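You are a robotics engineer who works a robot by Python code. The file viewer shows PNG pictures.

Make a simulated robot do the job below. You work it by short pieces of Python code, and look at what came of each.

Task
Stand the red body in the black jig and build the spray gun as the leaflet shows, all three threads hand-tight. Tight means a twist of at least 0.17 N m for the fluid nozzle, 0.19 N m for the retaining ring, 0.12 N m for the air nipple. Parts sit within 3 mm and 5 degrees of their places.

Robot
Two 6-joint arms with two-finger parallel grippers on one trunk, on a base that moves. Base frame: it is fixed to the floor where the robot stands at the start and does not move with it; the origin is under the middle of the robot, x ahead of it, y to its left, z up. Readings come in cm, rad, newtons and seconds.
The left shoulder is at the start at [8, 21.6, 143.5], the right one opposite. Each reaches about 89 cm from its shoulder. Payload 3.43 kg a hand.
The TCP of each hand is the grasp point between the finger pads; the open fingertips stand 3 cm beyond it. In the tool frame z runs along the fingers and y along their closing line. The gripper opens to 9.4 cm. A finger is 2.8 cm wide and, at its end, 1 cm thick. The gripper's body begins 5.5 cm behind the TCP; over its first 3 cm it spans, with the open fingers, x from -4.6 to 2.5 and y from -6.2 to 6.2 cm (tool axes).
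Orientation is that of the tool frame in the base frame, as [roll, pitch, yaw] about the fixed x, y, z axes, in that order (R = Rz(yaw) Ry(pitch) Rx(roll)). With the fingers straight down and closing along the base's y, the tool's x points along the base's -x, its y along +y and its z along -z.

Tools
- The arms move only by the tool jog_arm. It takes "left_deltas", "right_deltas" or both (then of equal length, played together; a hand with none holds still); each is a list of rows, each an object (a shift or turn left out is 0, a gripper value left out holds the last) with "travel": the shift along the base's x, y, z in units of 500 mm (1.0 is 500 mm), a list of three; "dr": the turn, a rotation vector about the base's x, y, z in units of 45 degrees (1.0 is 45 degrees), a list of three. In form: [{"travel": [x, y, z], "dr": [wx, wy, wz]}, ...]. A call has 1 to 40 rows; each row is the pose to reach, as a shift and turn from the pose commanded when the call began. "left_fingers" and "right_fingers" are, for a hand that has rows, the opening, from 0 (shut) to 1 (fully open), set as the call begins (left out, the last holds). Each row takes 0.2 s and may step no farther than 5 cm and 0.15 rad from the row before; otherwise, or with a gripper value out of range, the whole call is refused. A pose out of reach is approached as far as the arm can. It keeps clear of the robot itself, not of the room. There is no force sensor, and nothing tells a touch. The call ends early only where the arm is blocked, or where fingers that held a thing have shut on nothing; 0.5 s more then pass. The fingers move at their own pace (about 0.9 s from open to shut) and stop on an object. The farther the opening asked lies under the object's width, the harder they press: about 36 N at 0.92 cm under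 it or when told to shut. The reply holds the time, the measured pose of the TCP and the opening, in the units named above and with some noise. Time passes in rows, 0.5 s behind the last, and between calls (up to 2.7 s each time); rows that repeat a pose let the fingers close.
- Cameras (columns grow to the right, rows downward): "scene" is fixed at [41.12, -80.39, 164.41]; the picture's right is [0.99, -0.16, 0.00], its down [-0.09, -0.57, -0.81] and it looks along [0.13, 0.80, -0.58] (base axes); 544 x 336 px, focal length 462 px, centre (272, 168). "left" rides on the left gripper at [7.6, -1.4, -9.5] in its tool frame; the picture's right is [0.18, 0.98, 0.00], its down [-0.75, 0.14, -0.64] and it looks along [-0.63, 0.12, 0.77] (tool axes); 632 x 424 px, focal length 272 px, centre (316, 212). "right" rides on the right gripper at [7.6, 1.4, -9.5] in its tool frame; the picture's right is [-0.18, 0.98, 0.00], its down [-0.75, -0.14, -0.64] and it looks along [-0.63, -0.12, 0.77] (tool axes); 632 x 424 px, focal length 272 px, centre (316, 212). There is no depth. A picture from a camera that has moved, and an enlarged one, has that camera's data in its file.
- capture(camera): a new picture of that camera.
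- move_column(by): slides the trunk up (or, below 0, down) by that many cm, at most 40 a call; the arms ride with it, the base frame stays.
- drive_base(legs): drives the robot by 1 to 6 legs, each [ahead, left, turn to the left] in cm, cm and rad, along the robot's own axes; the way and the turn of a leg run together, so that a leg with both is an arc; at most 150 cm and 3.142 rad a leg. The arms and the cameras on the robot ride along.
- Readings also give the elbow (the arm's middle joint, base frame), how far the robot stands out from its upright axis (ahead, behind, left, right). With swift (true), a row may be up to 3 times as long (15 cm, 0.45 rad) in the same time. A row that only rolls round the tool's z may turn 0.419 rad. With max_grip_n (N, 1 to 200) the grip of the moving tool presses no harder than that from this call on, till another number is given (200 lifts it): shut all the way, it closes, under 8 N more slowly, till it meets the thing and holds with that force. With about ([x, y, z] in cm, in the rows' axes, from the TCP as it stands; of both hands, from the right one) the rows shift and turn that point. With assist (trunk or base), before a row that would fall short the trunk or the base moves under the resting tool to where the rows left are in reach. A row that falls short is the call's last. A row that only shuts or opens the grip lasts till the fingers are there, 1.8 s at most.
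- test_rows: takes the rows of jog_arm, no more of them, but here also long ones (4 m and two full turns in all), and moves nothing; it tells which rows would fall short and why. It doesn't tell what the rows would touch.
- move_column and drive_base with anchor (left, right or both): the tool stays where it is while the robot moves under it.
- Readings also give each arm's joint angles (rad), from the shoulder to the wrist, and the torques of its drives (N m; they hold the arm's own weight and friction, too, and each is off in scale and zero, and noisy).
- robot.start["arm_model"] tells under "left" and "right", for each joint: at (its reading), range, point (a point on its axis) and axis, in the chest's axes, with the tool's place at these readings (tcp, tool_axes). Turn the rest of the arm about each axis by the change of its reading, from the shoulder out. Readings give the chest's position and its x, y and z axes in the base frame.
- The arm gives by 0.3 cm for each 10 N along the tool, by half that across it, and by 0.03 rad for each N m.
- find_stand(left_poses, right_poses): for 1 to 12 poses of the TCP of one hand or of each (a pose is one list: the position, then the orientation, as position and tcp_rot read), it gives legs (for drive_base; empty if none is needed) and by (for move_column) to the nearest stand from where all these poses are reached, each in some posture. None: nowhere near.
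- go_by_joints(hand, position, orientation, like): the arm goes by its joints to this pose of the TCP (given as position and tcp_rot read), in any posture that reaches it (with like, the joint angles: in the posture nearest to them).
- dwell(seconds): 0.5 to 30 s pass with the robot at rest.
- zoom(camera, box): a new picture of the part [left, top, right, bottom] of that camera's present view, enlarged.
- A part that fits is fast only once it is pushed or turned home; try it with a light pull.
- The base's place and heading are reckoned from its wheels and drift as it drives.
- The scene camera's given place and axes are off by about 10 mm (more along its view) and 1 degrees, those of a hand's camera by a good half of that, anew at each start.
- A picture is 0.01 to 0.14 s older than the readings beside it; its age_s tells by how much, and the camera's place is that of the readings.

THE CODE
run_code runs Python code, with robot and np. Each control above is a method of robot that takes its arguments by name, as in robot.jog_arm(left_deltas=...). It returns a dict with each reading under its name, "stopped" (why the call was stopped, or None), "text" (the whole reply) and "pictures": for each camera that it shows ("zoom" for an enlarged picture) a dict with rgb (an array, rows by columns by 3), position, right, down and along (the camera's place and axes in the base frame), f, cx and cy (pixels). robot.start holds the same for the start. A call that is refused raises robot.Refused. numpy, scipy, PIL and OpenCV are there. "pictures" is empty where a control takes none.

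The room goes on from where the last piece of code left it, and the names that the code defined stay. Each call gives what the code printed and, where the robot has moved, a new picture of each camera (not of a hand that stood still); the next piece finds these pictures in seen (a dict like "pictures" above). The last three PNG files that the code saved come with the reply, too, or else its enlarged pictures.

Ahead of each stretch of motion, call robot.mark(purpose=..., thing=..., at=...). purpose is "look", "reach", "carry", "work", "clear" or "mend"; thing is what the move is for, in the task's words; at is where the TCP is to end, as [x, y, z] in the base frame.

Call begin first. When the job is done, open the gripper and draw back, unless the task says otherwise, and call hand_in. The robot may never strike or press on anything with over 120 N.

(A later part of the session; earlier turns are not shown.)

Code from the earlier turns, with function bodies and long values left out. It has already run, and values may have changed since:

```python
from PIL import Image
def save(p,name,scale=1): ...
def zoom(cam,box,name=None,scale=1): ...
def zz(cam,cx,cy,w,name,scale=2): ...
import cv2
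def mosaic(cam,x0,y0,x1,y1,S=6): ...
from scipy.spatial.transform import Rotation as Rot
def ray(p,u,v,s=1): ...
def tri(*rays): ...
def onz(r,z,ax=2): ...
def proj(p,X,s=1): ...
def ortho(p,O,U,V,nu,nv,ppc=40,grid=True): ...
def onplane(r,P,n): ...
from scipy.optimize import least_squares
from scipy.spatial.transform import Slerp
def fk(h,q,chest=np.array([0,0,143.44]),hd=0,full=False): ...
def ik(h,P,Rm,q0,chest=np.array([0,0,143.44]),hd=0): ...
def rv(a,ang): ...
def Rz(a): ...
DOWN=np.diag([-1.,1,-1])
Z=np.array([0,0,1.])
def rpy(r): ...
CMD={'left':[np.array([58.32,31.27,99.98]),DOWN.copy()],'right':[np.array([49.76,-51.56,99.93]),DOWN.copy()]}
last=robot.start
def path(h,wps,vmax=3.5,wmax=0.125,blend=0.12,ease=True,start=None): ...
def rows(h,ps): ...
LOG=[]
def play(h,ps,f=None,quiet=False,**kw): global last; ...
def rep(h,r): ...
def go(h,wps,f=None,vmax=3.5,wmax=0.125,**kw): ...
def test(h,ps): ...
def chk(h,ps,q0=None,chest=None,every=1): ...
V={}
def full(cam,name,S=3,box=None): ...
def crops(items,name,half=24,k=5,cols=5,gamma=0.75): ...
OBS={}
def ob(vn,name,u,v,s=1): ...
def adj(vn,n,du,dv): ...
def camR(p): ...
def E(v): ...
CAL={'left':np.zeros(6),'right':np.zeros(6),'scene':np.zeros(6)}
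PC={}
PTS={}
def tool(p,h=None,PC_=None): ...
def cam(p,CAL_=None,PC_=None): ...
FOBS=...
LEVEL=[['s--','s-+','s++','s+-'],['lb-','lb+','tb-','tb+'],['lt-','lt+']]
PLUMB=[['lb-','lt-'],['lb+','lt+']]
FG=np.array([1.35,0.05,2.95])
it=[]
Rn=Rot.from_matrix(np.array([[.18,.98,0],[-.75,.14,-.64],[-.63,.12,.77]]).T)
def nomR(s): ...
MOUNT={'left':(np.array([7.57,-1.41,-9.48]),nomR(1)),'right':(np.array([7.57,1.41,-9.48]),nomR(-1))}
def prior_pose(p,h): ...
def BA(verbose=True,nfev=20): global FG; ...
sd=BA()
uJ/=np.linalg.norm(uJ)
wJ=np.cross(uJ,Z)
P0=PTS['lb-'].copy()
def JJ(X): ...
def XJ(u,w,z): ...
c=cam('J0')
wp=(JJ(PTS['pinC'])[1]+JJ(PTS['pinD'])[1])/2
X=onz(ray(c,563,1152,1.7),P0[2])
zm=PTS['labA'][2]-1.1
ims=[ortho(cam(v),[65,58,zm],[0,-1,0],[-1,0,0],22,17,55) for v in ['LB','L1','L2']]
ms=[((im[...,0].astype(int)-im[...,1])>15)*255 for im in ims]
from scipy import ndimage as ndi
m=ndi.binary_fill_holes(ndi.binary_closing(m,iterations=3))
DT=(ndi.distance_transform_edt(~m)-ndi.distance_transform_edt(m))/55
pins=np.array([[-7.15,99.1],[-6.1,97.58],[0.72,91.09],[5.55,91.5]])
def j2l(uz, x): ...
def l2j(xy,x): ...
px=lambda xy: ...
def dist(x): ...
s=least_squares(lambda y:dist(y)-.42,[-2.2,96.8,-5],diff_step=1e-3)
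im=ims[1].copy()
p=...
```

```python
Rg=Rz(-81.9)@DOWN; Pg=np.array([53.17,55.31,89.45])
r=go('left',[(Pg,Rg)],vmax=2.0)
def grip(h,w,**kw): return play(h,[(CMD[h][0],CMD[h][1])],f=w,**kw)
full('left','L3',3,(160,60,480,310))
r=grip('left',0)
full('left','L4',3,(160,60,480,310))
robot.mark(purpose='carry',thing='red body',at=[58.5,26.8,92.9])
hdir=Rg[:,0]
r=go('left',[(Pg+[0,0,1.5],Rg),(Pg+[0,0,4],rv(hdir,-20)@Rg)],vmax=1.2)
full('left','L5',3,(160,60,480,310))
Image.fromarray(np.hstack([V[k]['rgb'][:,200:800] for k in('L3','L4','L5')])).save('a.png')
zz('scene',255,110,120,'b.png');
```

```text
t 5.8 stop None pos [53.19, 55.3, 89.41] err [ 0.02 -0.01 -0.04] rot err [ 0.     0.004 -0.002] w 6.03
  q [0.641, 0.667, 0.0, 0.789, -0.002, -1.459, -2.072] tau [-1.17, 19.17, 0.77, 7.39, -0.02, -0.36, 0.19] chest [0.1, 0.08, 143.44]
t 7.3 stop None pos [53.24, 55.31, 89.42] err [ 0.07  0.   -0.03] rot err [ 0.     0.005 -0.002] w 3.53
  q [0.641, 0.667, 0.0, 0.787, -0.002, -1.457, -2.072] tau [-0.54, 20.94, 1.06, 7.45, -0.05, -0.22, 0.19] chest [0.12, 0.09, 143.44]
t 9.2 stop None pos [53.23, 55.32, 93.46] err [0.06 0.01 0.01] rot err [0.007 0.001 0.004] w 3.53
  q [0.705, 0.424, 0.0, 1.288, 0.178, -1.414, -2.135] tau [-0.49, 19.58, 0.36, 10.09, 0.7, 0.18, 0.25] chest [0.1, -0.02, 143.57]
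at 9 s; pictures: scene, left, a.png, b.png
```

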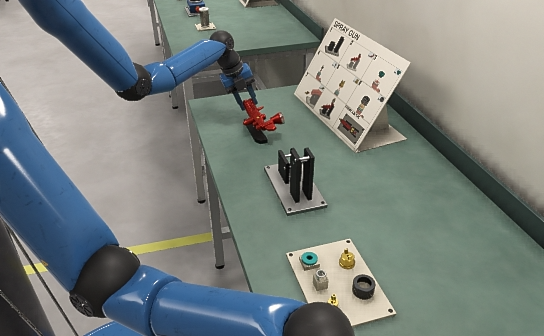

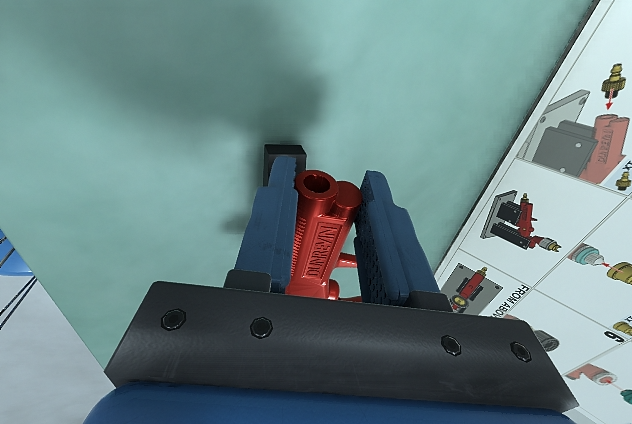

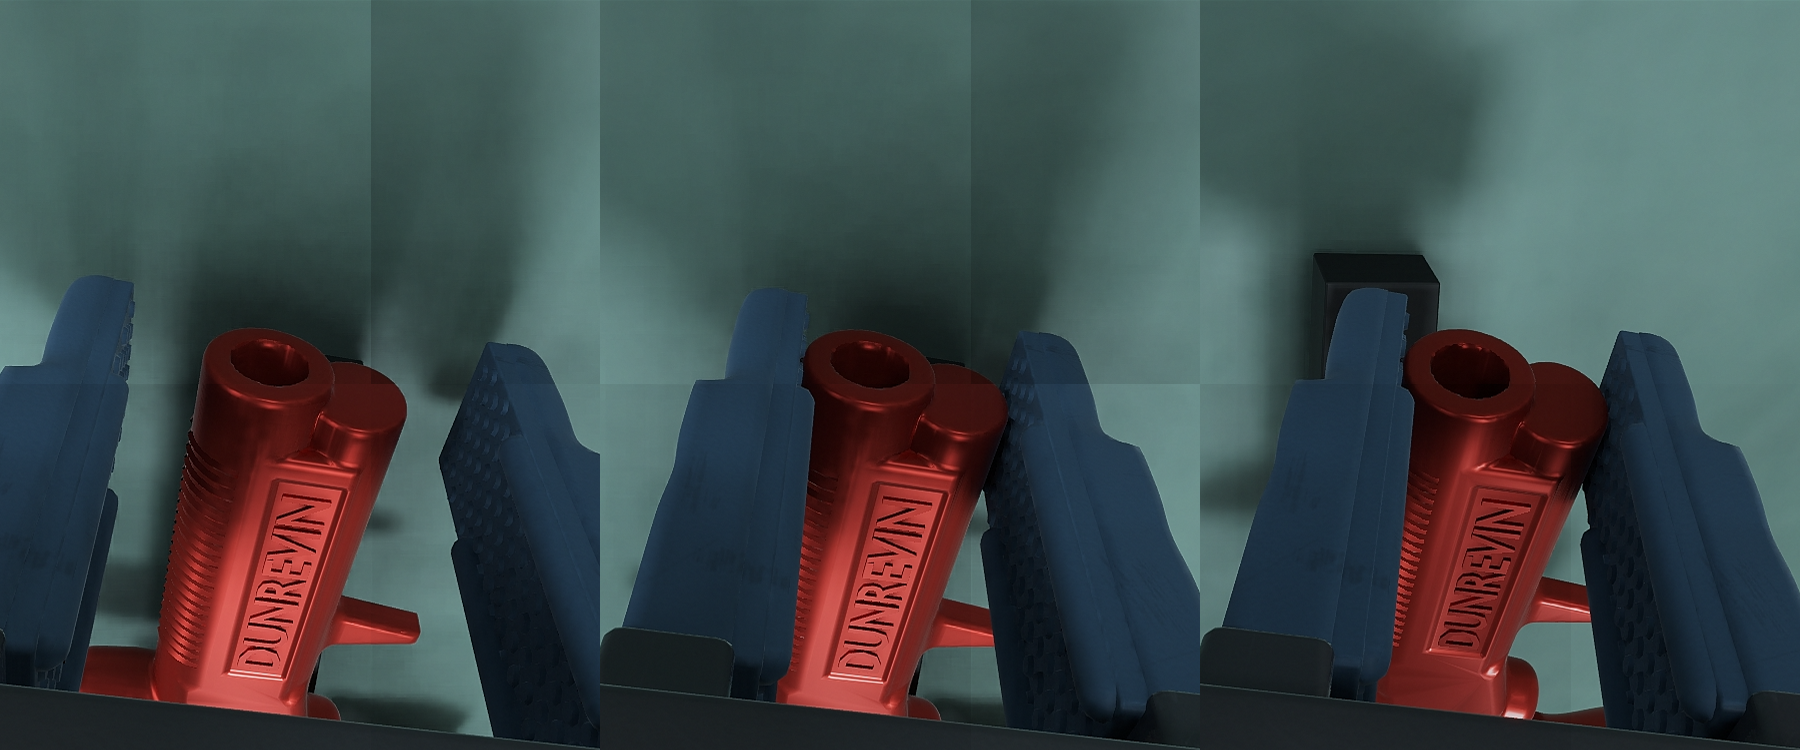

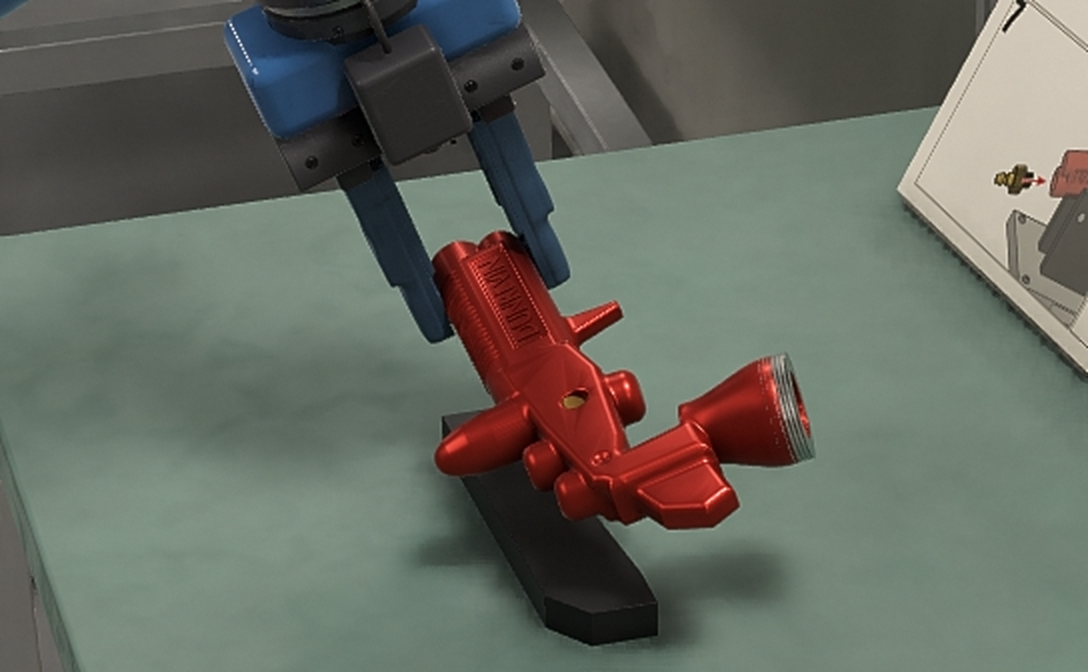

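```python
c=cam('L3'); BP={k:PTS[k].copy() for k in('hole','riv')}
for n,u,v in [('A',229,673),('B',282,681),('C',277,478),('D',348,488)]: BP[n]=onz(ray(c,u+200,v),88.59)
BP['port']=tri(ray(c,469,364),ray(cam('L2'),935,383))[0]
print(BP, onz(ray(c,469,364),zm),onz(ray(cam('L2'),935,383),zm))
BP['port']=onz(ray(c,469,364),zm)
def snap(camn,name,cx,cy,w):
    p=zz(camn,cx,cy,w,None); p['cam']=camn; p['read']={k:v for k,v in last.items() if k not in('pictures','arm_model')}
    p['cmd']={h:[c.copy() for c in CMD[h]] for h in CMD}; V[name]=p; return p
full('left','L6',3,(160,60,480,310)); snap('scene','S6',255,110,120)
Pg4,Rg4=tool(V['L4'])
BT={k:Rg4.T@(v-Pg4) for k,v in BP.items()}  # body points in tool frame at grasp
C0=np.array([0,0,2.])
def inhand(x,X): return E(x[3:])@(X-C0)+C0+x[:3]
def fit_in(obs):
    def f(x):
        r=[]
        for vn,n,u,v in obs:
            P,Rm=tool(V[vn],'left'); r.append(proj(cam(vn),P+Rm@inhand(x,BT[n]))[0]-[u,v])
        return np.r_[np.ravel(r),x[:3]/.15]
    s=least_squares(f,np.zeros(6)); print(s.x[:3],np.degrees(s.x[3:]),np.round(s.fun,1)); return s.x
x5=fit_in([('L5',n,u-1000,v) for n,u,v in [('A',1427,651),('B',1476,658),('C',1473,484),('D',1543,494),('port',1470,369)]]+[('S6','hole',575/2,398/2),('S6','riv',600/2,458/2)])
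Image.fromarray(np.hstack([V[k]['rgb'][:,200:800] for k in('L5','L6')])).save('a.png'); save(V['S6'],'b.png',2)
```

```text
{'hole': array([55.202, 45.544, 88.554]), 'riv': array([55.509, 42.165, 88.57 ]), 'A': array([53.749, 49.285, 88.59 ]), 'B': array([54.877, 49.381, 88.59 ]), 'C': array([52.953, 54.668, 88.59 ]), 'D': array([54.147, 54.841, 88.59 ]), 'port': array([52.343, 56.073, 87.501])} [52.342 56.053 87.474] [52.353 56.065 87.474]
[ 0.029 -0.    -0.09 ] [-1.725  6.607  0.29 ] [-0.5 -0.6  1.9  1.6  0.1 -1.2  0.8  0.6 -1.2  0.1 -1.3  1.8 -0.6  1.1  0.2 -0.  -0.6]
at 9 s; pictures: a.png, b.png
```

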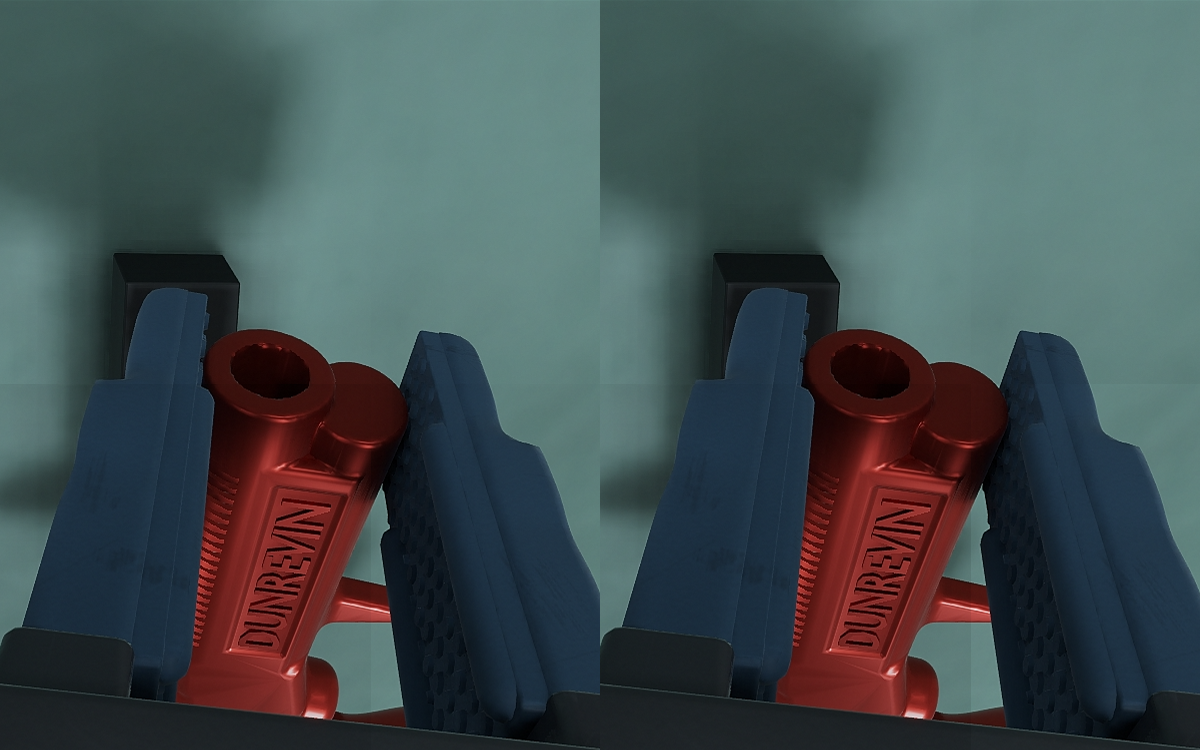

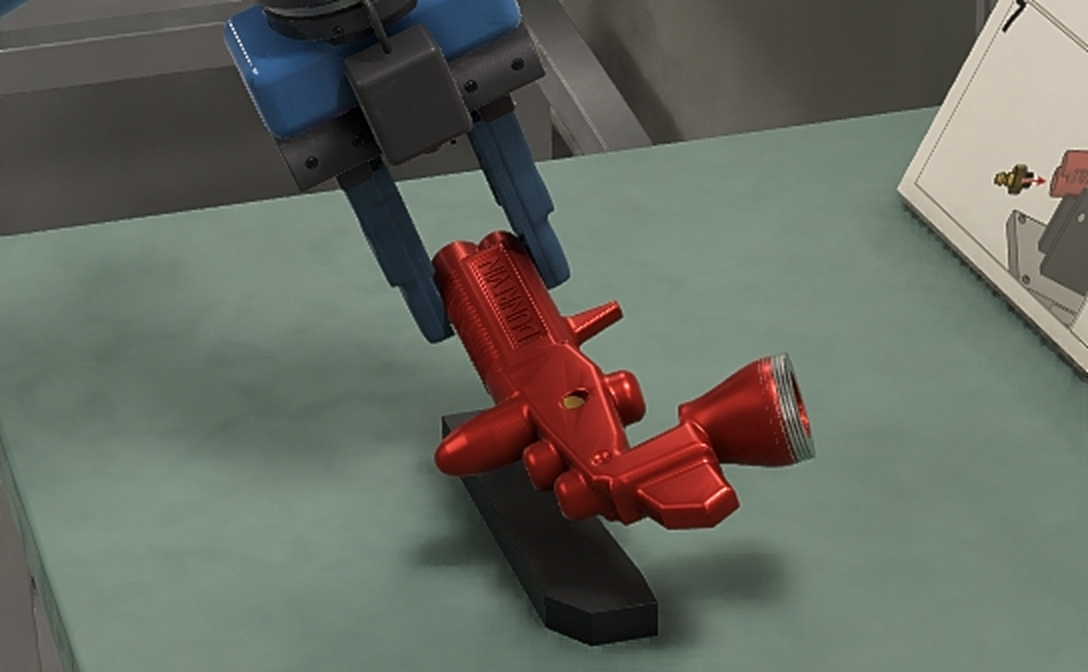

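```python
FIT=np.array([-1.88,96.985,-6.8])
th=np.radians(FIT[2]); ad=np.array([np.cos(th),np.sin(th),0]); bd=np.array([-np.sin(th),np.cos(th),0])
def bodyT():
    Rb=np.array([Z,uJ,-wJ]).T@np.array([ad,bd,Z]); return Rb,XJ(FIT[0],2.27,FIT[1])-Rb@[56,44,zm]
def tool_for(x,off=(0,0,0)):
    Rb,tb=bodyT(); Rt=Rb@Rg4@E(x[3:]).T
    return Rb@(Pg4+Rg4@C0)+tb-Rt@(C0+x[:3])+np.array(off),Rt
def column(by):
    global last
    z0=last['chest position'][2]; r=robot.move_column(by=by); last=r
    for h in CMD: CMD[h][0]=CMD[h][0]+[0,0,by]; rep(h,r)
    print(r['trunk travel left (down, up)'])
column(6.0)
def jpath(h,q0,q1,n,chest):
    out=[]; p0,r0=fk(h,q0,chest)
    for k in range(1,n+1):
        out.append(fk(h,q0+(q1-q0)*k/n,chest))
    return [(p,Rot.from_matrix(r).as_matrix()) for p,r in out]
ch=np.array(last['chest position'])
Pt,Rt=tool_for(x5,[0,0,6.5]); print(Pt,Rt)
qa,_=ik('left',*CMD['left'],last['left_joint angles'],ch); qb,e=ik('left',Pt,Rt,[.1,0,0,1.3,.2,.3,-1.5],ch); print(qa,qb,e)
wp=jpath('left',qa,qb,12,ch); wp[-1]=(Pt,Rt)
ps=path('left',wp,vmax=3,wmax=.1); chk('left',ps)
for p,r in ps: print(JJ(p+r@inhand(x5,Rg4.T@(np.array([58.5,38.5,zm])-Pg4))),JJ(p+r@inhand(x5,Rg4.T@(np.array([53.5,42,zm])-Pg4))),JJ(p+r@inhand(x5,Rg4.T@(np.array([49.8,46,zm])-Pg4))))
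test('left',ps)
```

```text
t 10.5 stop None pos [53.32, 55.61, 99.48] err [0.15 0.3  0.03] rot err [-0.001  0.001  0.003] w 3.53
  q [0.71, 0.429, 0.0, 1.279, 0.185, -1.415, -2.138] tau [-1.03, 18.81, 0.61, 9.25, 0.73, 0.1, 0.36] chest [0.02, 0.2, 149.47]
t 10.5 stop None pos [49.74, -51.41, 105.87] err [-0.02  0.15 -0.06] rot err [-0.001  0.002  0.001] w 9.41
  q [0.623, 0.489, 0.0, 1.426, 0.0, -1.915, -0.623] tau [-1.16, 16.27, -2.34, 5.52, 0.03, 0.22, -0.38] chest [0.02, 0.2, 149.47]
[-82.6, 1.4]
[58.555 27.078 99.341] [[-0.019 -0.003  1.   ]
 [ 0.965  0.262  0.02 ]
 [-0.262  0.965 -0.002]]
[ 0.705  0.423  0.     1.287  0.186 -1.415 -2.136] [ 0.162 -0.058  0.     1.302 -0.421  0.354 -0.909] 6.787934978797018e-13
0 [53.468 55.169 99.173] [ 0.7   0.41  0.    1.29  0.18 -1.39 -2.12] 0.0 elb [ 21.8  33.3 117.8] wr [ 46.3  53.8 118.3]
1 [54.275 54.759 98.454] [ 0.67  0.39  0.    1.29  0.15 -1.3  -2.06] 0.0 elb [ 21.5  32.5 117.4] wr [ 46.5  52.4 117.3]
2 [55.389 54.096 97.546] [ 0.64  0.36  0.    1.29  0.11 -1.19 -1.98] 0.0 elb [ 21.   31.4 116.8] wr [ 46.7  50.3 115.7]
3 [56.461 53.268 96.83 ] [ 0.6   0.33  0.    1.29  0.07 -1.06 -1.9 ] 0.0 elb [ 20.5  30.3 116.3] wr [ 46.8  48.2 114.2]
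4 [57.473 52.247 96.321] [ 0.56  0.29  0.    1.3   0.03 -0.94 -1.81] 0.0 elb [ 19.8  29.2 115.8] wr [ 46.8  46.1 112.7]
5 [58.406 51.011 96.015] [ 0.52  0.26  0.    1.3  -0.01 -0.82 -1.73] 0.0 elb [ 19.1  28.2 115.4] wr [ 46.6  44.  111.2]
6 [59.241 49.552 95.895] [ 0.48  0.22  0.    1.3  -0.05 -0.7  -1.64] 0.0 elb [ 18.3  27.2 115. ] wr [ 46.2  41.9 109.8]
7 [59.955 47.872 95.942] [ 0.45  0.19  0.    1.3  -0.09 -0.58 -1.56] 0.0 elb [ 17.5  26.3 114.6] wr [ 45.8  39.9 108.4]
8 [60.525 45.982 96.126] [ 0.41  0.16  0.    1.3  -0.13 -0.46 -1.48] 0.0 elb [ 16.6  25.5 114.3] wr [ 45.2  38.  107.1]
9 [60.927 43.906 96.417] [ 0.38  0.13  0.    1.3  -0.16 -0.34 -1.41] 0.0 elb [ 15.7  24.8 114. ] wr [ 44.5  36.2 105.9]
10 [61.145 41.678 96.781] [ 0.34  0.1   0.    1.3  -0.19 -0.23 -1.34] 0.0 elb [ 14.8  24.2 113.8] wr [ 43.7  34.5 104.7]
11 [61.18  39.338 97.192] [ 0.31  0.07  0.    1.3  -0.21 -0.13 -1.29] 0.0 elb [ 13.9  23.6 113.6] wr [ 42.8  32.9 103.7]
12 [61.021 36.912 97.629] [ 0.28  0.04  0.    1.3  -0.05 -0.02 -1.41] 0.0 elb [ 13.   23.2 113.4] wr [ 41.9  31.4 102.7]
13 [60.653 34.434 98.074] [ 0.25  0.01  0.    1.3  -0.4   0.08 -1.02] 0.0 elb [ 12.1  22.8 113.3] wr [ 41.   30.1 101.8]
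14 [60.1   31.939 98.514] [ 0.22 -0.01  0.    1.3  -0.39  0.17 -1.  ] 0.0 elb [ 11.2  22.5 113.2] wr [ 40.   28.9 100.9]
15 [59.369 29.463 98.939] [ 0.19 -0.04  0.    1.3  -0.41  0.27 -0.95] 0.0 elb [ 10.3  22.2 113.1] wr [ 39.   27.7 100.1]
16 [58.777 27.717 99.233] [ 0.17 -0.05  0.    1.3  -0.42  0.33 -0.92] 0.0 elb [  9.7  22.1 113.1] wr [38.3 27.  99.6]
17 [58.555 27.078 99.341] [ 0.16 -0.06  0.    1.3  -0.42  0.35 -0.91] 0.0 elb [  9.6  22.  113.1] wr [38.1 26.7 99.4]
[20.575  3.591 96.452] [24.681 -0.756 95.231] [29.105 -3.869 94.571]
[20.351  5.182 95.399] [24.307  0.714 94.121] [28.614 -2.558 93.465]
[19.998  7.341 94.167] [23.754  2.74  92.76 ] [27.899 -0.728 92.065]
[19.49   9.329 93.355] [23.075  4.659 91.745] [27.075  1.047 90.941]
[18.749 11.082 92.997] [22.204  6.415 91.117] [26.088  2.721 90.137]
[17.712 12.544 93.087] [21.085  7.96  90.88 ] [24.89   4.253 89.667]
[16.346 13.662 93.584] [19.68   9.243 91.014] [23.445  5.598 89.52 ]
[14.639 14.385 94.434] [17.974 10.212 91.481] [21.733  6.706 89.674]
[12.616 14.674 95.56 ] [15.975 10.824 92.222] [19.757  7.533 90.088]
[10.324 14.505 96.883] [13.719 11.046 93.173] [17.538  8.039 90.711]
[ 7.838 13.875 98.322] [11.261 10.86  94.267] [15.118  8.199 91.487]
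[ 5.24  12.817 99.81 ] [ 8.672 10.287 95.442] [12.555  8.019 92.365]
[  2.598  11.343 101.3  ] [ 6.006  9.325 96.656] [ 9.892  7.488 93.307]
[ -0.015   9.475 102.752] [ 3.328  7.979 97.87 ] [ 7.184  6.598 94.277]
[ -2.535   7.284 104.14 ] [ 0.698  6.307 99.056] [ 4.487  5.394 95.248]
[ -4.901   4.821 105.441] [ -1.825   4.348 100.191] [ 1.854  3.901 96.196]
[ -6.483   2.961 106.311] [ -3.544   2.835 100.963] [ 0.032  2.716 96.854]
[ -7.045   2.27  106.619] [ -4.162   2.27  101.239] [-0.628  2.27  97.092]
left hand would fall short: row 14, 15, 16, 17, 18 (row 14: the arm can't take that pose from this posture; short by 2.1 cm and 0.087 rad; another posture of the arm reaches the last pose; with assist the robot looks for a place from which the rows are in reach)
at 10 s; pictures: scene, right, left
```

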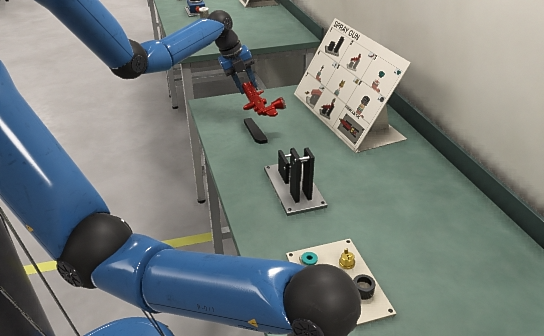

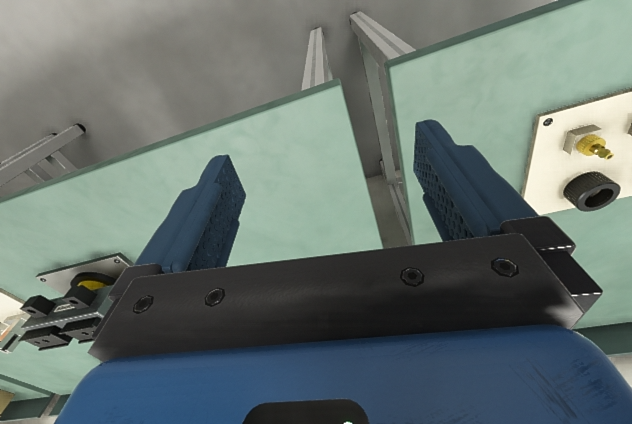

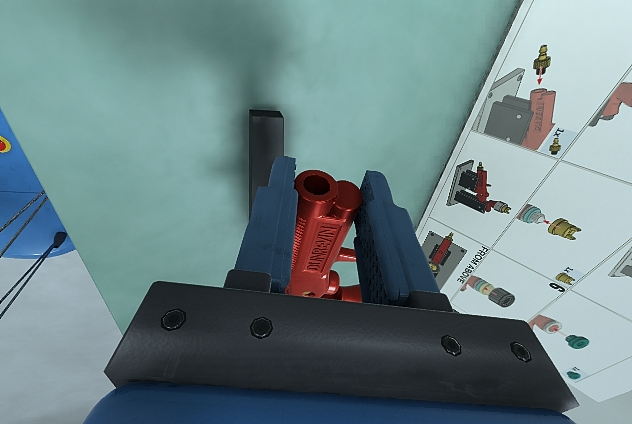

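```python
print(last['text'])
full('right','R1'); full('left','L7'); snap('scene','S7',255,90,120)
it=[]
for vn in ['S6','S7']:
    P,Rm=V[vn]['cmd']['left']; w=3.53
    for sx,sy in[(1,1),(-1,1),(-1,-1)]: it.append((vn,*proj(cam(vn),P+Rm@[sx*FG[0],sy*(w/2+FG[1]),FG[2]])[0],f'{sx},{sy}'))
    it.append((vn,*proj(cam(vn),P+Rm@inhand(x5,BT['hole']))[0],'hole'))
crops(it,'a.png',cols=4)
Pt,Rt=tool_for(x5,[0,0,6.5])
for q5 in (0,-.2,-.4):
  for d in (0.06,0.1):
    qm=qa+(qb-qa)*0.78; qm[4]=q5; qm[5]=0; qm[3]+=0.08; qm[6]=-1.45-q5
    dq=(qb-qa)/(qb[5]-qa[5]); dq[4]=0; dq[6]*=.5
    q1=qm-dq*d; q2=qm+dq*d
    pa=jpath('left',qa,q1,13,ch); pb=jpath('left',q1,q2,1,ch)+jpath('left',q2,qb,4,ch)
    print(q5,d,pa[-1][0]); test('left',pa+pb)
```

```text
clock: 10.5
left_position: [53.32, 55.61, 99.48]
left_tcp_rot: [2.794, 0.001, 1.715]
left_grip_width: 3.53
left_joint angles: [0.71, 0.429, 0.0, 1.279, 0.185, -1.415, -2.138]
left_joint torques: [-1.03, 18.81, 0.61, 9.25, 0.73, 0.1, 0.36]
left_elbow: [21.84, 33.58, 118.03]
right_position: [49.74, -51.41, 105.87]
right_tcp_rot: [-3.141, -0.002, -3.141]
right_grip_width: 9.41
right_joint angles: [0.623, 0.489, 0.0, 1.426, 0.0, -1.915, -0.623]
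right_joint torques: [-1.16, 16.27, -2.34, 5.52, 0.03, 0.22, -0.38]
right_elbow: [24.5, -33.58, 119.07]
trunk travel left (down, up): [-82.6, 1.4]
robot x, y, heading: [0.11, -0.06, 0.003]
stands out: [57.1, 33.2, 65.1, 57.7]
chest position: [0.02, 0.2, 149.47]
chest axes: [[1.0, 0.0, -0.0008], [0.0, 1.0, -0.0005], [0.0008, 0.0005, 1.0]]
0 0.06 [ 62.604  38.652 101.966]
left hand would fall short: row 14 (row 14: the arm can't take that pose from this posture; short by 0.8 cm and 0.035 rad; another posture of the arm reaches the last pose; with assist the robot looks for a place from which the rows are in reach)
0 0.1 [ 62.725  39.429 101.771]
left hand would fall short: row 14, 15, 16, 17, 18 (row 14: the arm can't take that pose from this posture; short by 2.0 cm and 0.087 rad; another posture of the arm reaches the last pose; with assist the robot looks for a place from which the rows are in reach)
-0.2 0.06 [ 62.536  38.884 101.991]
left hand would fall short: row 14 (row 14: the arm can't take that pose from this posture; short by 1.5 cm and 0.07 rad; another posture of the arm reaches the last pose; with assist the robot looks for a place from which the rows are in reach)
-0.2 0.1 [ 62.605  39.815 101.812]
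left hand would fall short: row 14, 15, 16, 17, 18 (row 14: the arm can't take that pose from this posture; short by 2.3 cm and 0.087 rad; another posture of the arm reaches the last pose; with assist the robot looks for a place from which the rows are in reach)
-0.4 0.06 [ 62.477  39.108 102.064]
left hand would fall short: row 14, 15, 16, 17 (row 14: the arm can't take that pose from this posture; short by 1.7 cm and 0.07 rad; another posture of the arm reaches the last pose; with assist the robot looks for a place from which the rows are in reach)
-0.4 0.1 [ 62.5    40.189 101.932]
left hand would fall short: row 14, 15, 16, 17, 18 (row 14: the arm can't take that pose from this posture; short by 3.1 cm and 0.122 rad; another posture of the arm reaches the last pose; with assist the robot looks for a place from which the rows are in reach)
at 10 s; pictures: scene, a.png
```

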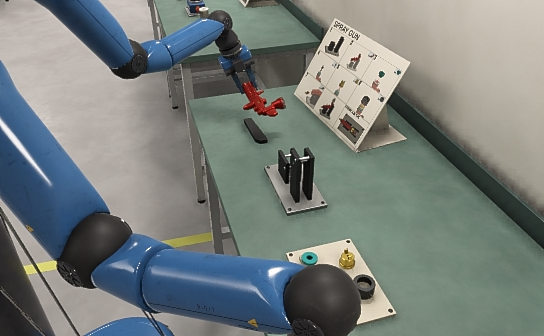

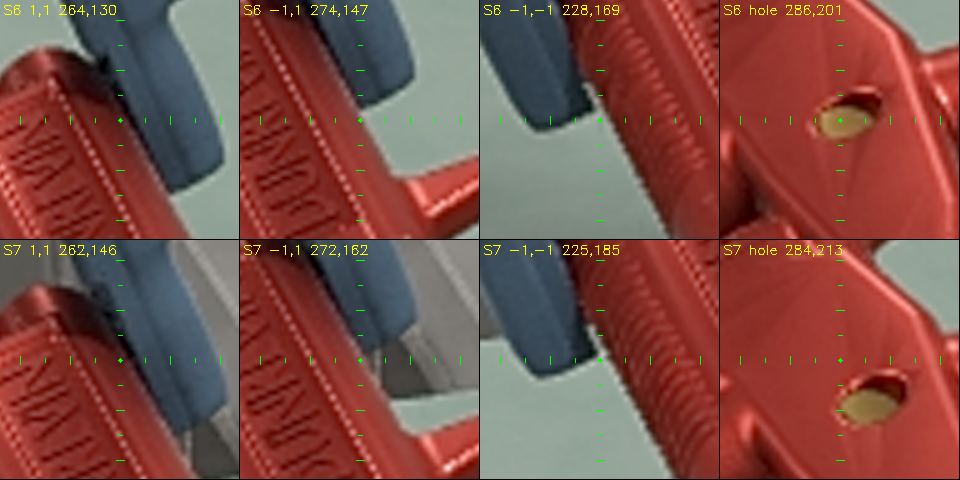

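```python
def path(h,wps,vmax=3.5,wmax=0.125,ease=2.0,start=None):
    P=[(start or CMD[h])[0]]+[np.array(w[0],float) for w in wps]; Rs=[(start or CMD[h])[1]]+[w[1] for w in wps]
    d=[]
    for i in range(len(wps)):
        v=wps[i][2] if len(wps[i])>2 else vmax
        d.append(max(np.linalg.norm(P[i+1]-P[i])/v,Rot.from_matrix(Rs[i+1]@Rs[i].T).magnitude()/wmax,1e-3))
    s=np.r_[0,np.cumsum(d)]; T=s[-1]; sl=Slerp(s,Rot.from_matrix(np.array(Rs))); P=np.array(P)
    w=max(1e-3,min(ease,T))
    n=int(np.ceil(T+w-1e-2)); n=max(n,1); out=[]
    for k in range(1,n+1):
        c=k*(T+w)/n; ts=np.clip(np.linspace(c-w,c,15),0,T)
        out.append((np.array([np.interp(ts,s,P[:,j]).mean() for j in range(3)]),sl(ts).mean().as_matrix()))
    return out
def go(h,wps,f=None,vmax=3.5,wmax=0.125,ease=2.0,**kw): return play(h,path(h,wps,vmax,wmax,ease),f,**kw)
qm=np.array([0.33,0.08,0,1.37,-0.2,-0.17,-1.3]); Pm,Rm=fk('left',qm,ch); Rm=Rot.from_matrix(Rm).as_matrix(); print(Pm,Rm)
ps=path('left',[(Pm,Rm)],vmax=2.5,wmax=.09,ease=4); test('left',ps)
r=play('left',ps)
full('left','L8',3,(160,60,480,310)); snap('scene','S8',285,105,120)
save(V['L8'],'a.png'); save(V['S8'],'b.png',2)
```

```text
[ 61.987  40.998 100.364] [[-0.373  0.241  0.896]
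 [ 0.926  0.16   0.342]
 [-0.061  0.957 -0.283]]
every row is in reach
t 13.7 stop None pos [62.07, 41.2, 100.23] err [ 0.083  0.202 -0.134] rot err [-0.002 -0.001 -0.006] w 3.53
  q [0.342, 0.084, 0.0, 1.367, -0.099, -0.168, -1.4] tau [-0.92, 14.33, 0.96, 11.08, 0.41, 1.8, 0.45] chest [0.01, 0.15, 149.47]
at 14 s; pictures: scene, left, a.png, b.png
```

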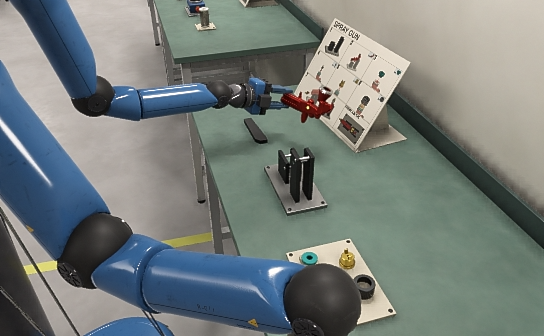

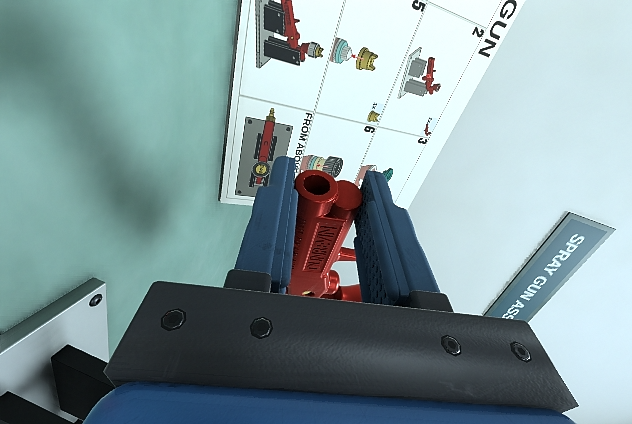

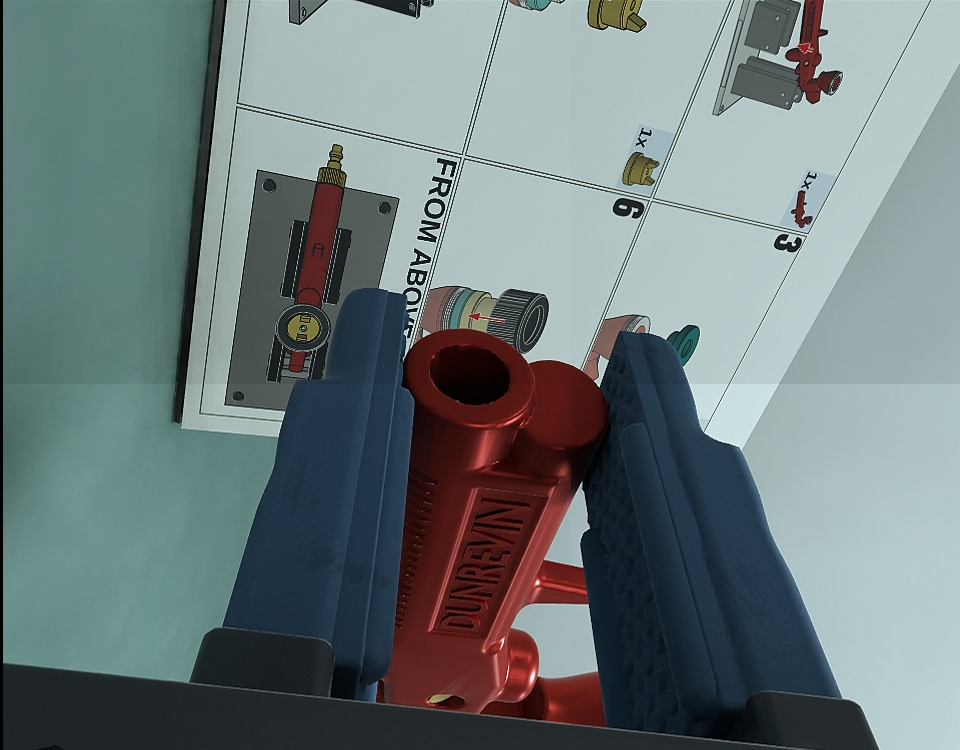

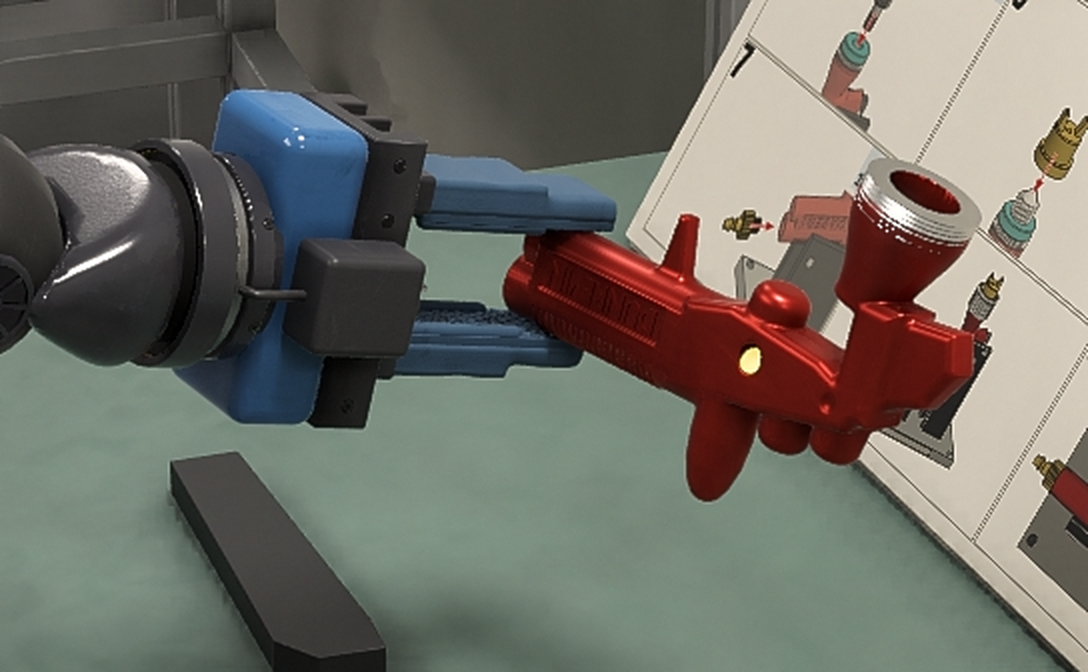

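```python
x8=fit_in([('L8',n,u,v) for n,u,v in [('A',430,630),('B',476,637),('C',474,487),('D',544,497),('port',470,374)]]+[('S8','hole',748/2,360/2),('S8','riv',826/2,408/2)])
full('left','L8f',3)
a=mosaic('left',215,0,470,210,5); Image.fromarray(np.rot90(a['rgb'])).save('a.png')
Pt,Rt=tool_for(x8,[0,0,7.5]); qa=np.array(last['left_joint angles']); qb,e=ik('left',Pt,Rt,[.1,0,0,1.3,-.4,.3,-1.],ch); print(Pt,qa,qb,e)
print(ik('left',*tool_for(x8),qb,ch))
def bpts(p,r,x): return [JJ(p+r@inhand(x,Rg4.T@(np.array([a,b,zm])-Pg4))) for a,b in [(58.5,38.5),(53.5,42),(49.8,46)]]
for p,r in jpath('left',qa,qb,8,ch): print(*bpts(p,r,x8))
```

```text
[ 0.114 -0.004 -0.23 ] [-0.675 12.583  0.328] [-1.5 -0.4  2.9  0.8 -0.2 -0.6  0.6  0.3 -0.6 -0.1  0.5  2.3  0.6  0.6  0.8 -0.  -1.5]
[ 58.691  27.17  100.287] [ 0.342  0.084  0.     1.367 -0.099 -0.168 -1.4  ] [ 0.226 -0.042  0.     1.285 -0.71   0.475 -0.644] 1.8630299456919418e-14
(array([ 0.226,  0.116,  0.   ,  0.811, -0.457,  0.741, -0.949]), np.float64(4.990596689939636e-14))
[  7.006  15.078 103.533] [10.239 12.448 99.074] [13.92   9.95  95.928]
[  5.634  14.178 104.381] [ 8.881 11.88  99.752] [12.587  9.653 96.437]
[  3.949  12.976 105.197] [  7.208  11.048 100.41 ] [10.942  9.138 96.933]
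[  2.002  11.463 105.937] [  5.257   9.929 101.007] [ 9.011  8.373 97.377]
[ -0.145   9.63  106.567] [  3.079   8.502 101.509] [ 6.833  7.327 97.738]
[ -2.419   7.479 107.063] [  0.737   6.753 101.89 ] [ 4.459  5.975 97.987]
[ -4.744   5.019 107.415] [ -1.702   4.675 102.135] [ 1.949  4.294 98.108]
[ -7.045   2.27  107.619] [ -4.162   2.27  102.239] [-0.628  2.27  98.092]
at 14 s; pictures: a.png
```

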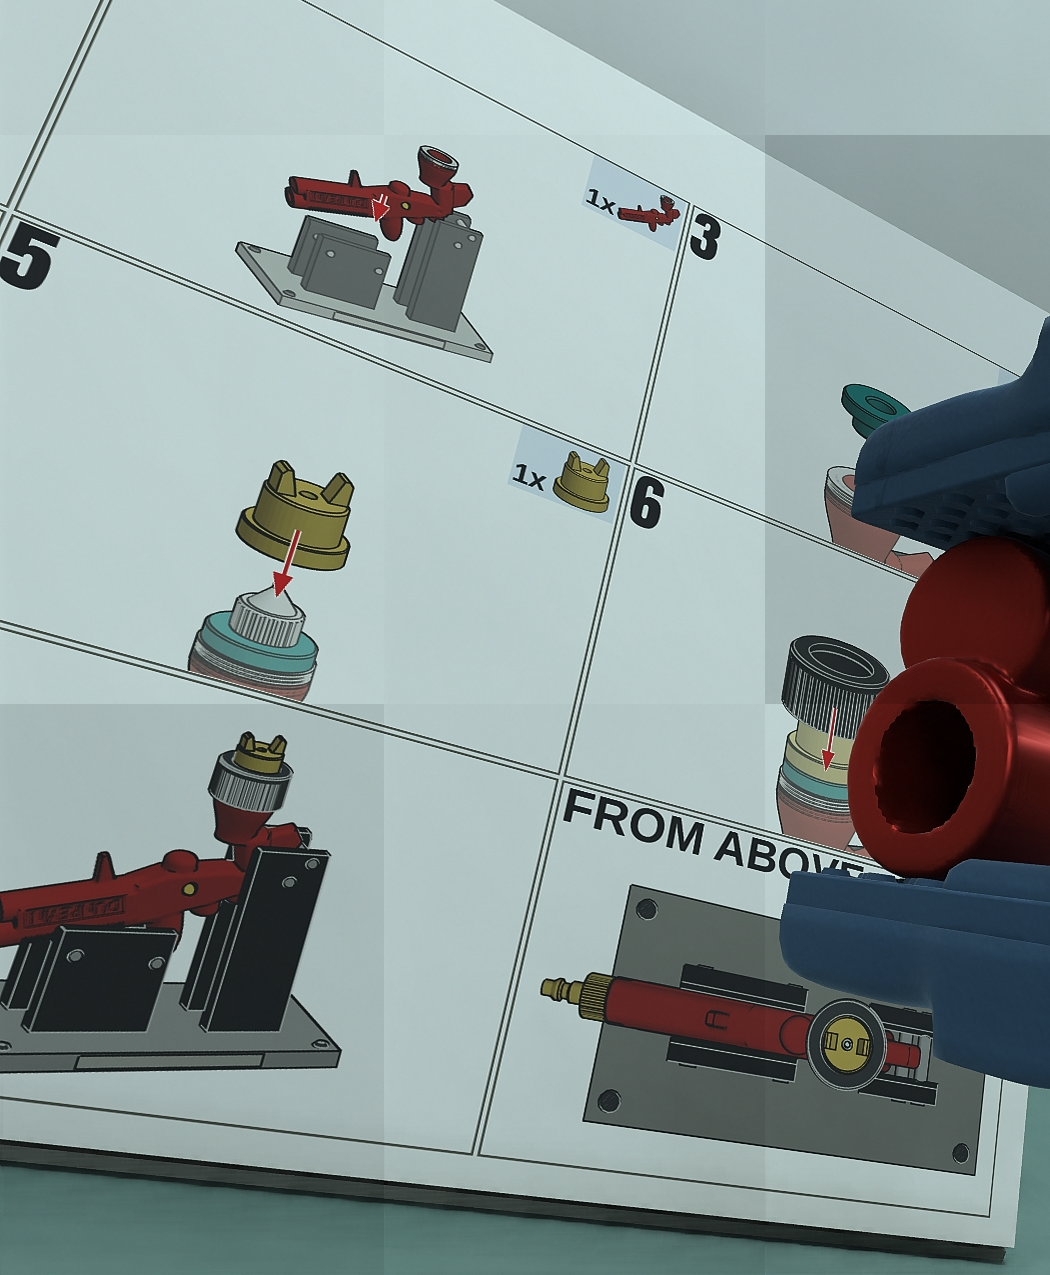

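```python
def joints(h,P,Rm,like):
    global last
    r=robot.go_by_joints(hand=h,position=[float(v) for v in P],orientation=Rot.from_matrix(Rm).as_euler('xyz').tolist(),like=[float(v) for v in like]); last=r
    CMD[h]=[np.array(P,float),Rm.copy()]; LOG.append((h,CMD[h],{k:v for k,v in r.items() if k!='pictures'})); rep(h,r); return r
Pt,Rt=tool_for(x8,[0,0,7.5])
r=joints('left',Pt,Rt,qb)
full('left','L9',3); snap('scene','S9',285,140,120)
save(V['L9'],'a.png'); save(V['S9'],'b.png',2)
```

```text
Traceback (most recent call last):
  File "code23", line 6, in <module>
    r=joints('left',Pt,Rt,qb)
  File "code23", line 3, in joints
    r=robot.go_by_joints(hand=h,position=[float(v) for v in P],orientation=Rot.from_matrix(Rm).as_euler('xyz').tolist(),like=[float(v) for v in like]); last=r
Refused: it found no way there; nothing moved
at 14 s; pictures: scene
```

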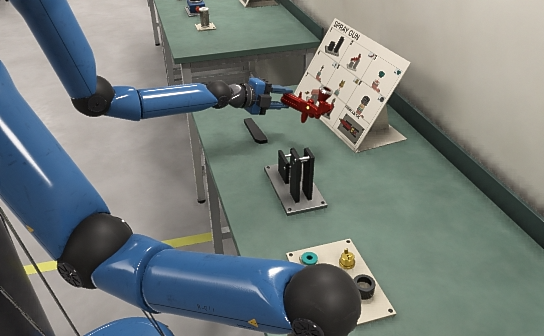

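```python
qc=np.array([0.31,0.03,0,1.33,-0.3,0.2,-1.15]); Pc,Rc=fk('left',qc,ch); Rc=Rot.from_matrix(Rc).as_matrix(); print(Pc,bpts(Pc,Rc,x8))
try:
    r=joints('left',Pc,Rc,qc)
except robot.Refused as e: print(e)
test('left',[(Pt,Rt)])
print(robot.find_stand(left_poses=[list(map(float,np.r_[p,Rot.from_matrix(r).as_euler('xyz')])) for p,r in [(Pt,Rt),tool_for(x8)]])['text'])
```

```text
[ 61.238  37.565 102.726] [array([  3.566,  11.894, 107.588]), array([  6.941,  10.569, 102.678]), array([10.772,  9.13 , 99.08 ])]
t 14.9 stop None pos [61.17, 37.7, 102.74] err [-0.068  0.135  0.014] rot err [0.004 0.002 0.004] w 3.53
  q [0.312, 0.03, 0.0, 1.335, -0.302, 0.195, -1.152] tau [-1.4, 13.41, 0.45, 11.06, 0.45, 1.62, 0.53] chest [0.02, 0.16, 149.47]
every row is in reach
legs: []
by: -20.0
at 15 s; pictures: scene, left
```

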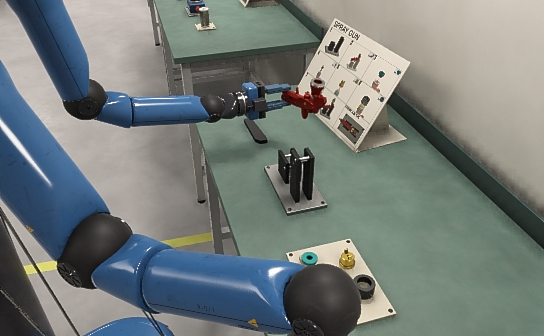

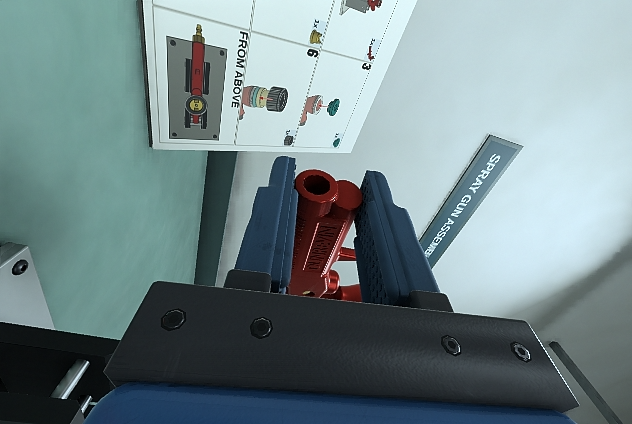

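```python
full('left','L9',3,(160,60,480,310)); full('left','L9f',3); snap('scene','S9',285,105,120)
save(V['L9'],'a.png'); save(V['S9'],'b.png',2)
test('left',[(Pt,Rt),tool_for(x8,[0,0,3]),tool_for(x8),tool_for(x8,[0,0,-1])])
a=mosaic('left',130,0,420,160,5); Image.fromarray(np.rot90(a['rgb'])).save('c.png'); LEAF9=a
```

```text
every row is in reach
at 15 s; pictures: scene, a.png, b.png, c.png
```

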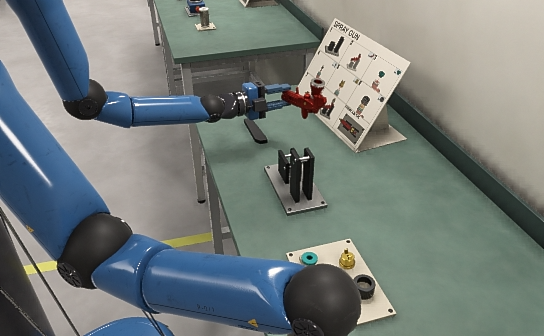

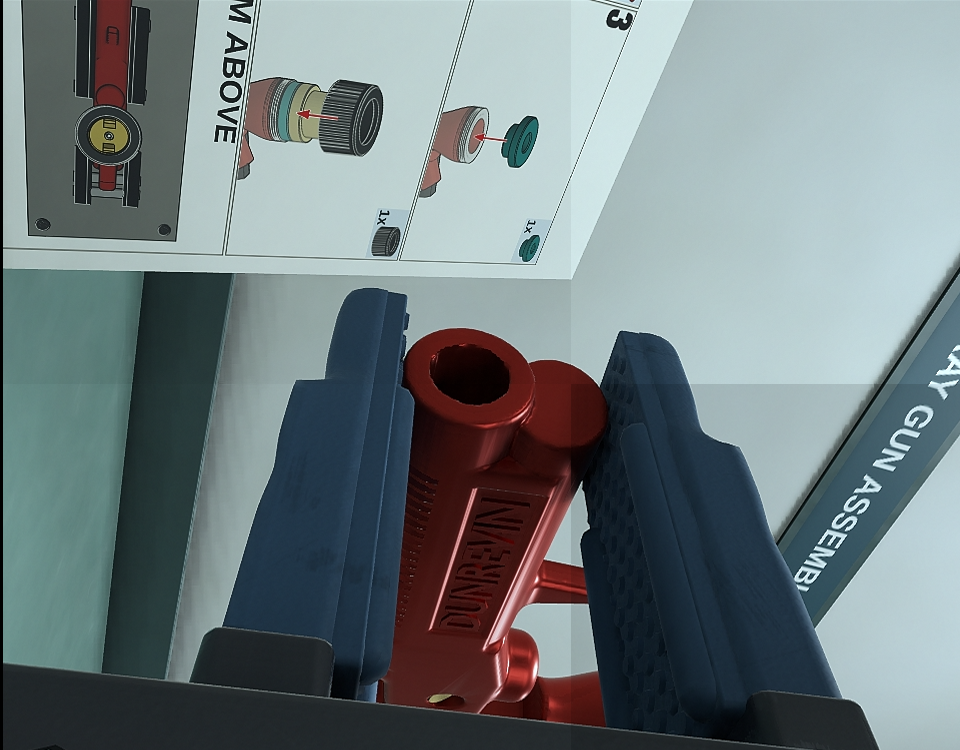

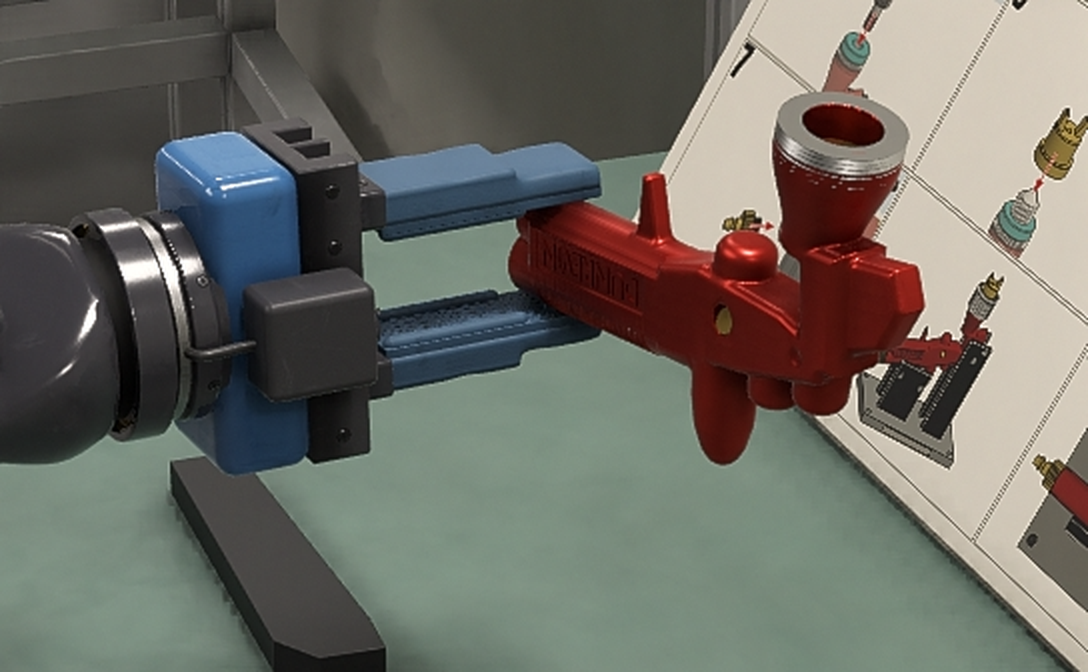

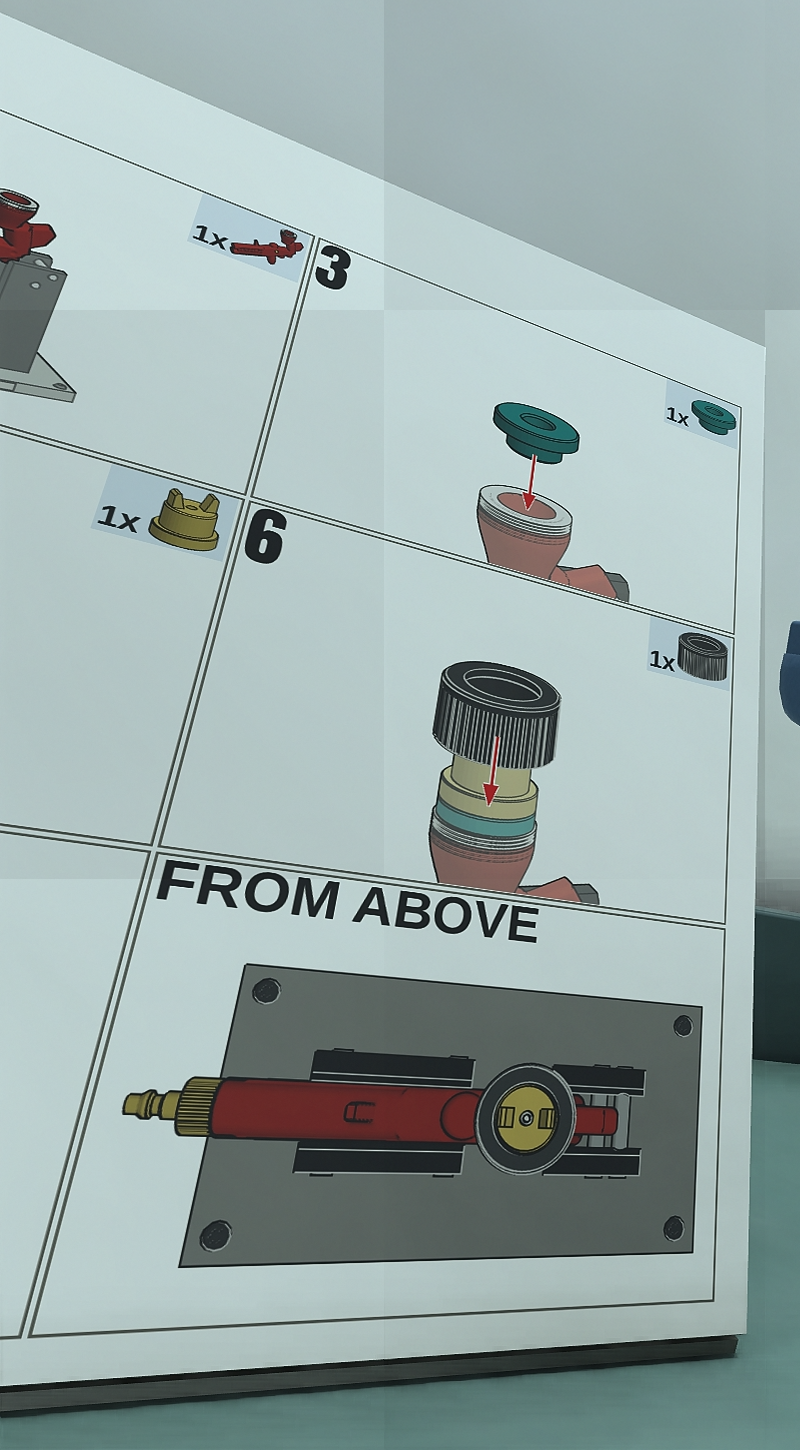

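```python
r=go('left',[tool_for(x8,uJ*0.5+Z*7.5),tool_for(x8,Z*6.0)],vmax=2.5,wmax=.09,ease=3)
full('left','L10',3,(160,60,480,310)); full('left','L10f',3); snap('scene','S10',288,140,90); full('scene','S10f',6,(240,100,340,220))
save(V['L10f'],'a.png',.7); save(V['S10f'],'b.png',2)
```

```text
t 16.9 stop None pos [58.59, 27.16, 98.7] err [-0.101 -0.01  -0.087] rot err [0.002 0.001 0.004] w 3.53
  q [0.23, -0.021, 0.0, 1.21, -0.648, 0.518, -0.717] tau [-0.82, 11.1, 0.76, 10.09, 0.83, 1.41, 0.56] chest [0.04, 0.03, 149.4]
at 17 s; pictures: scene, left, a.png, b.png
```

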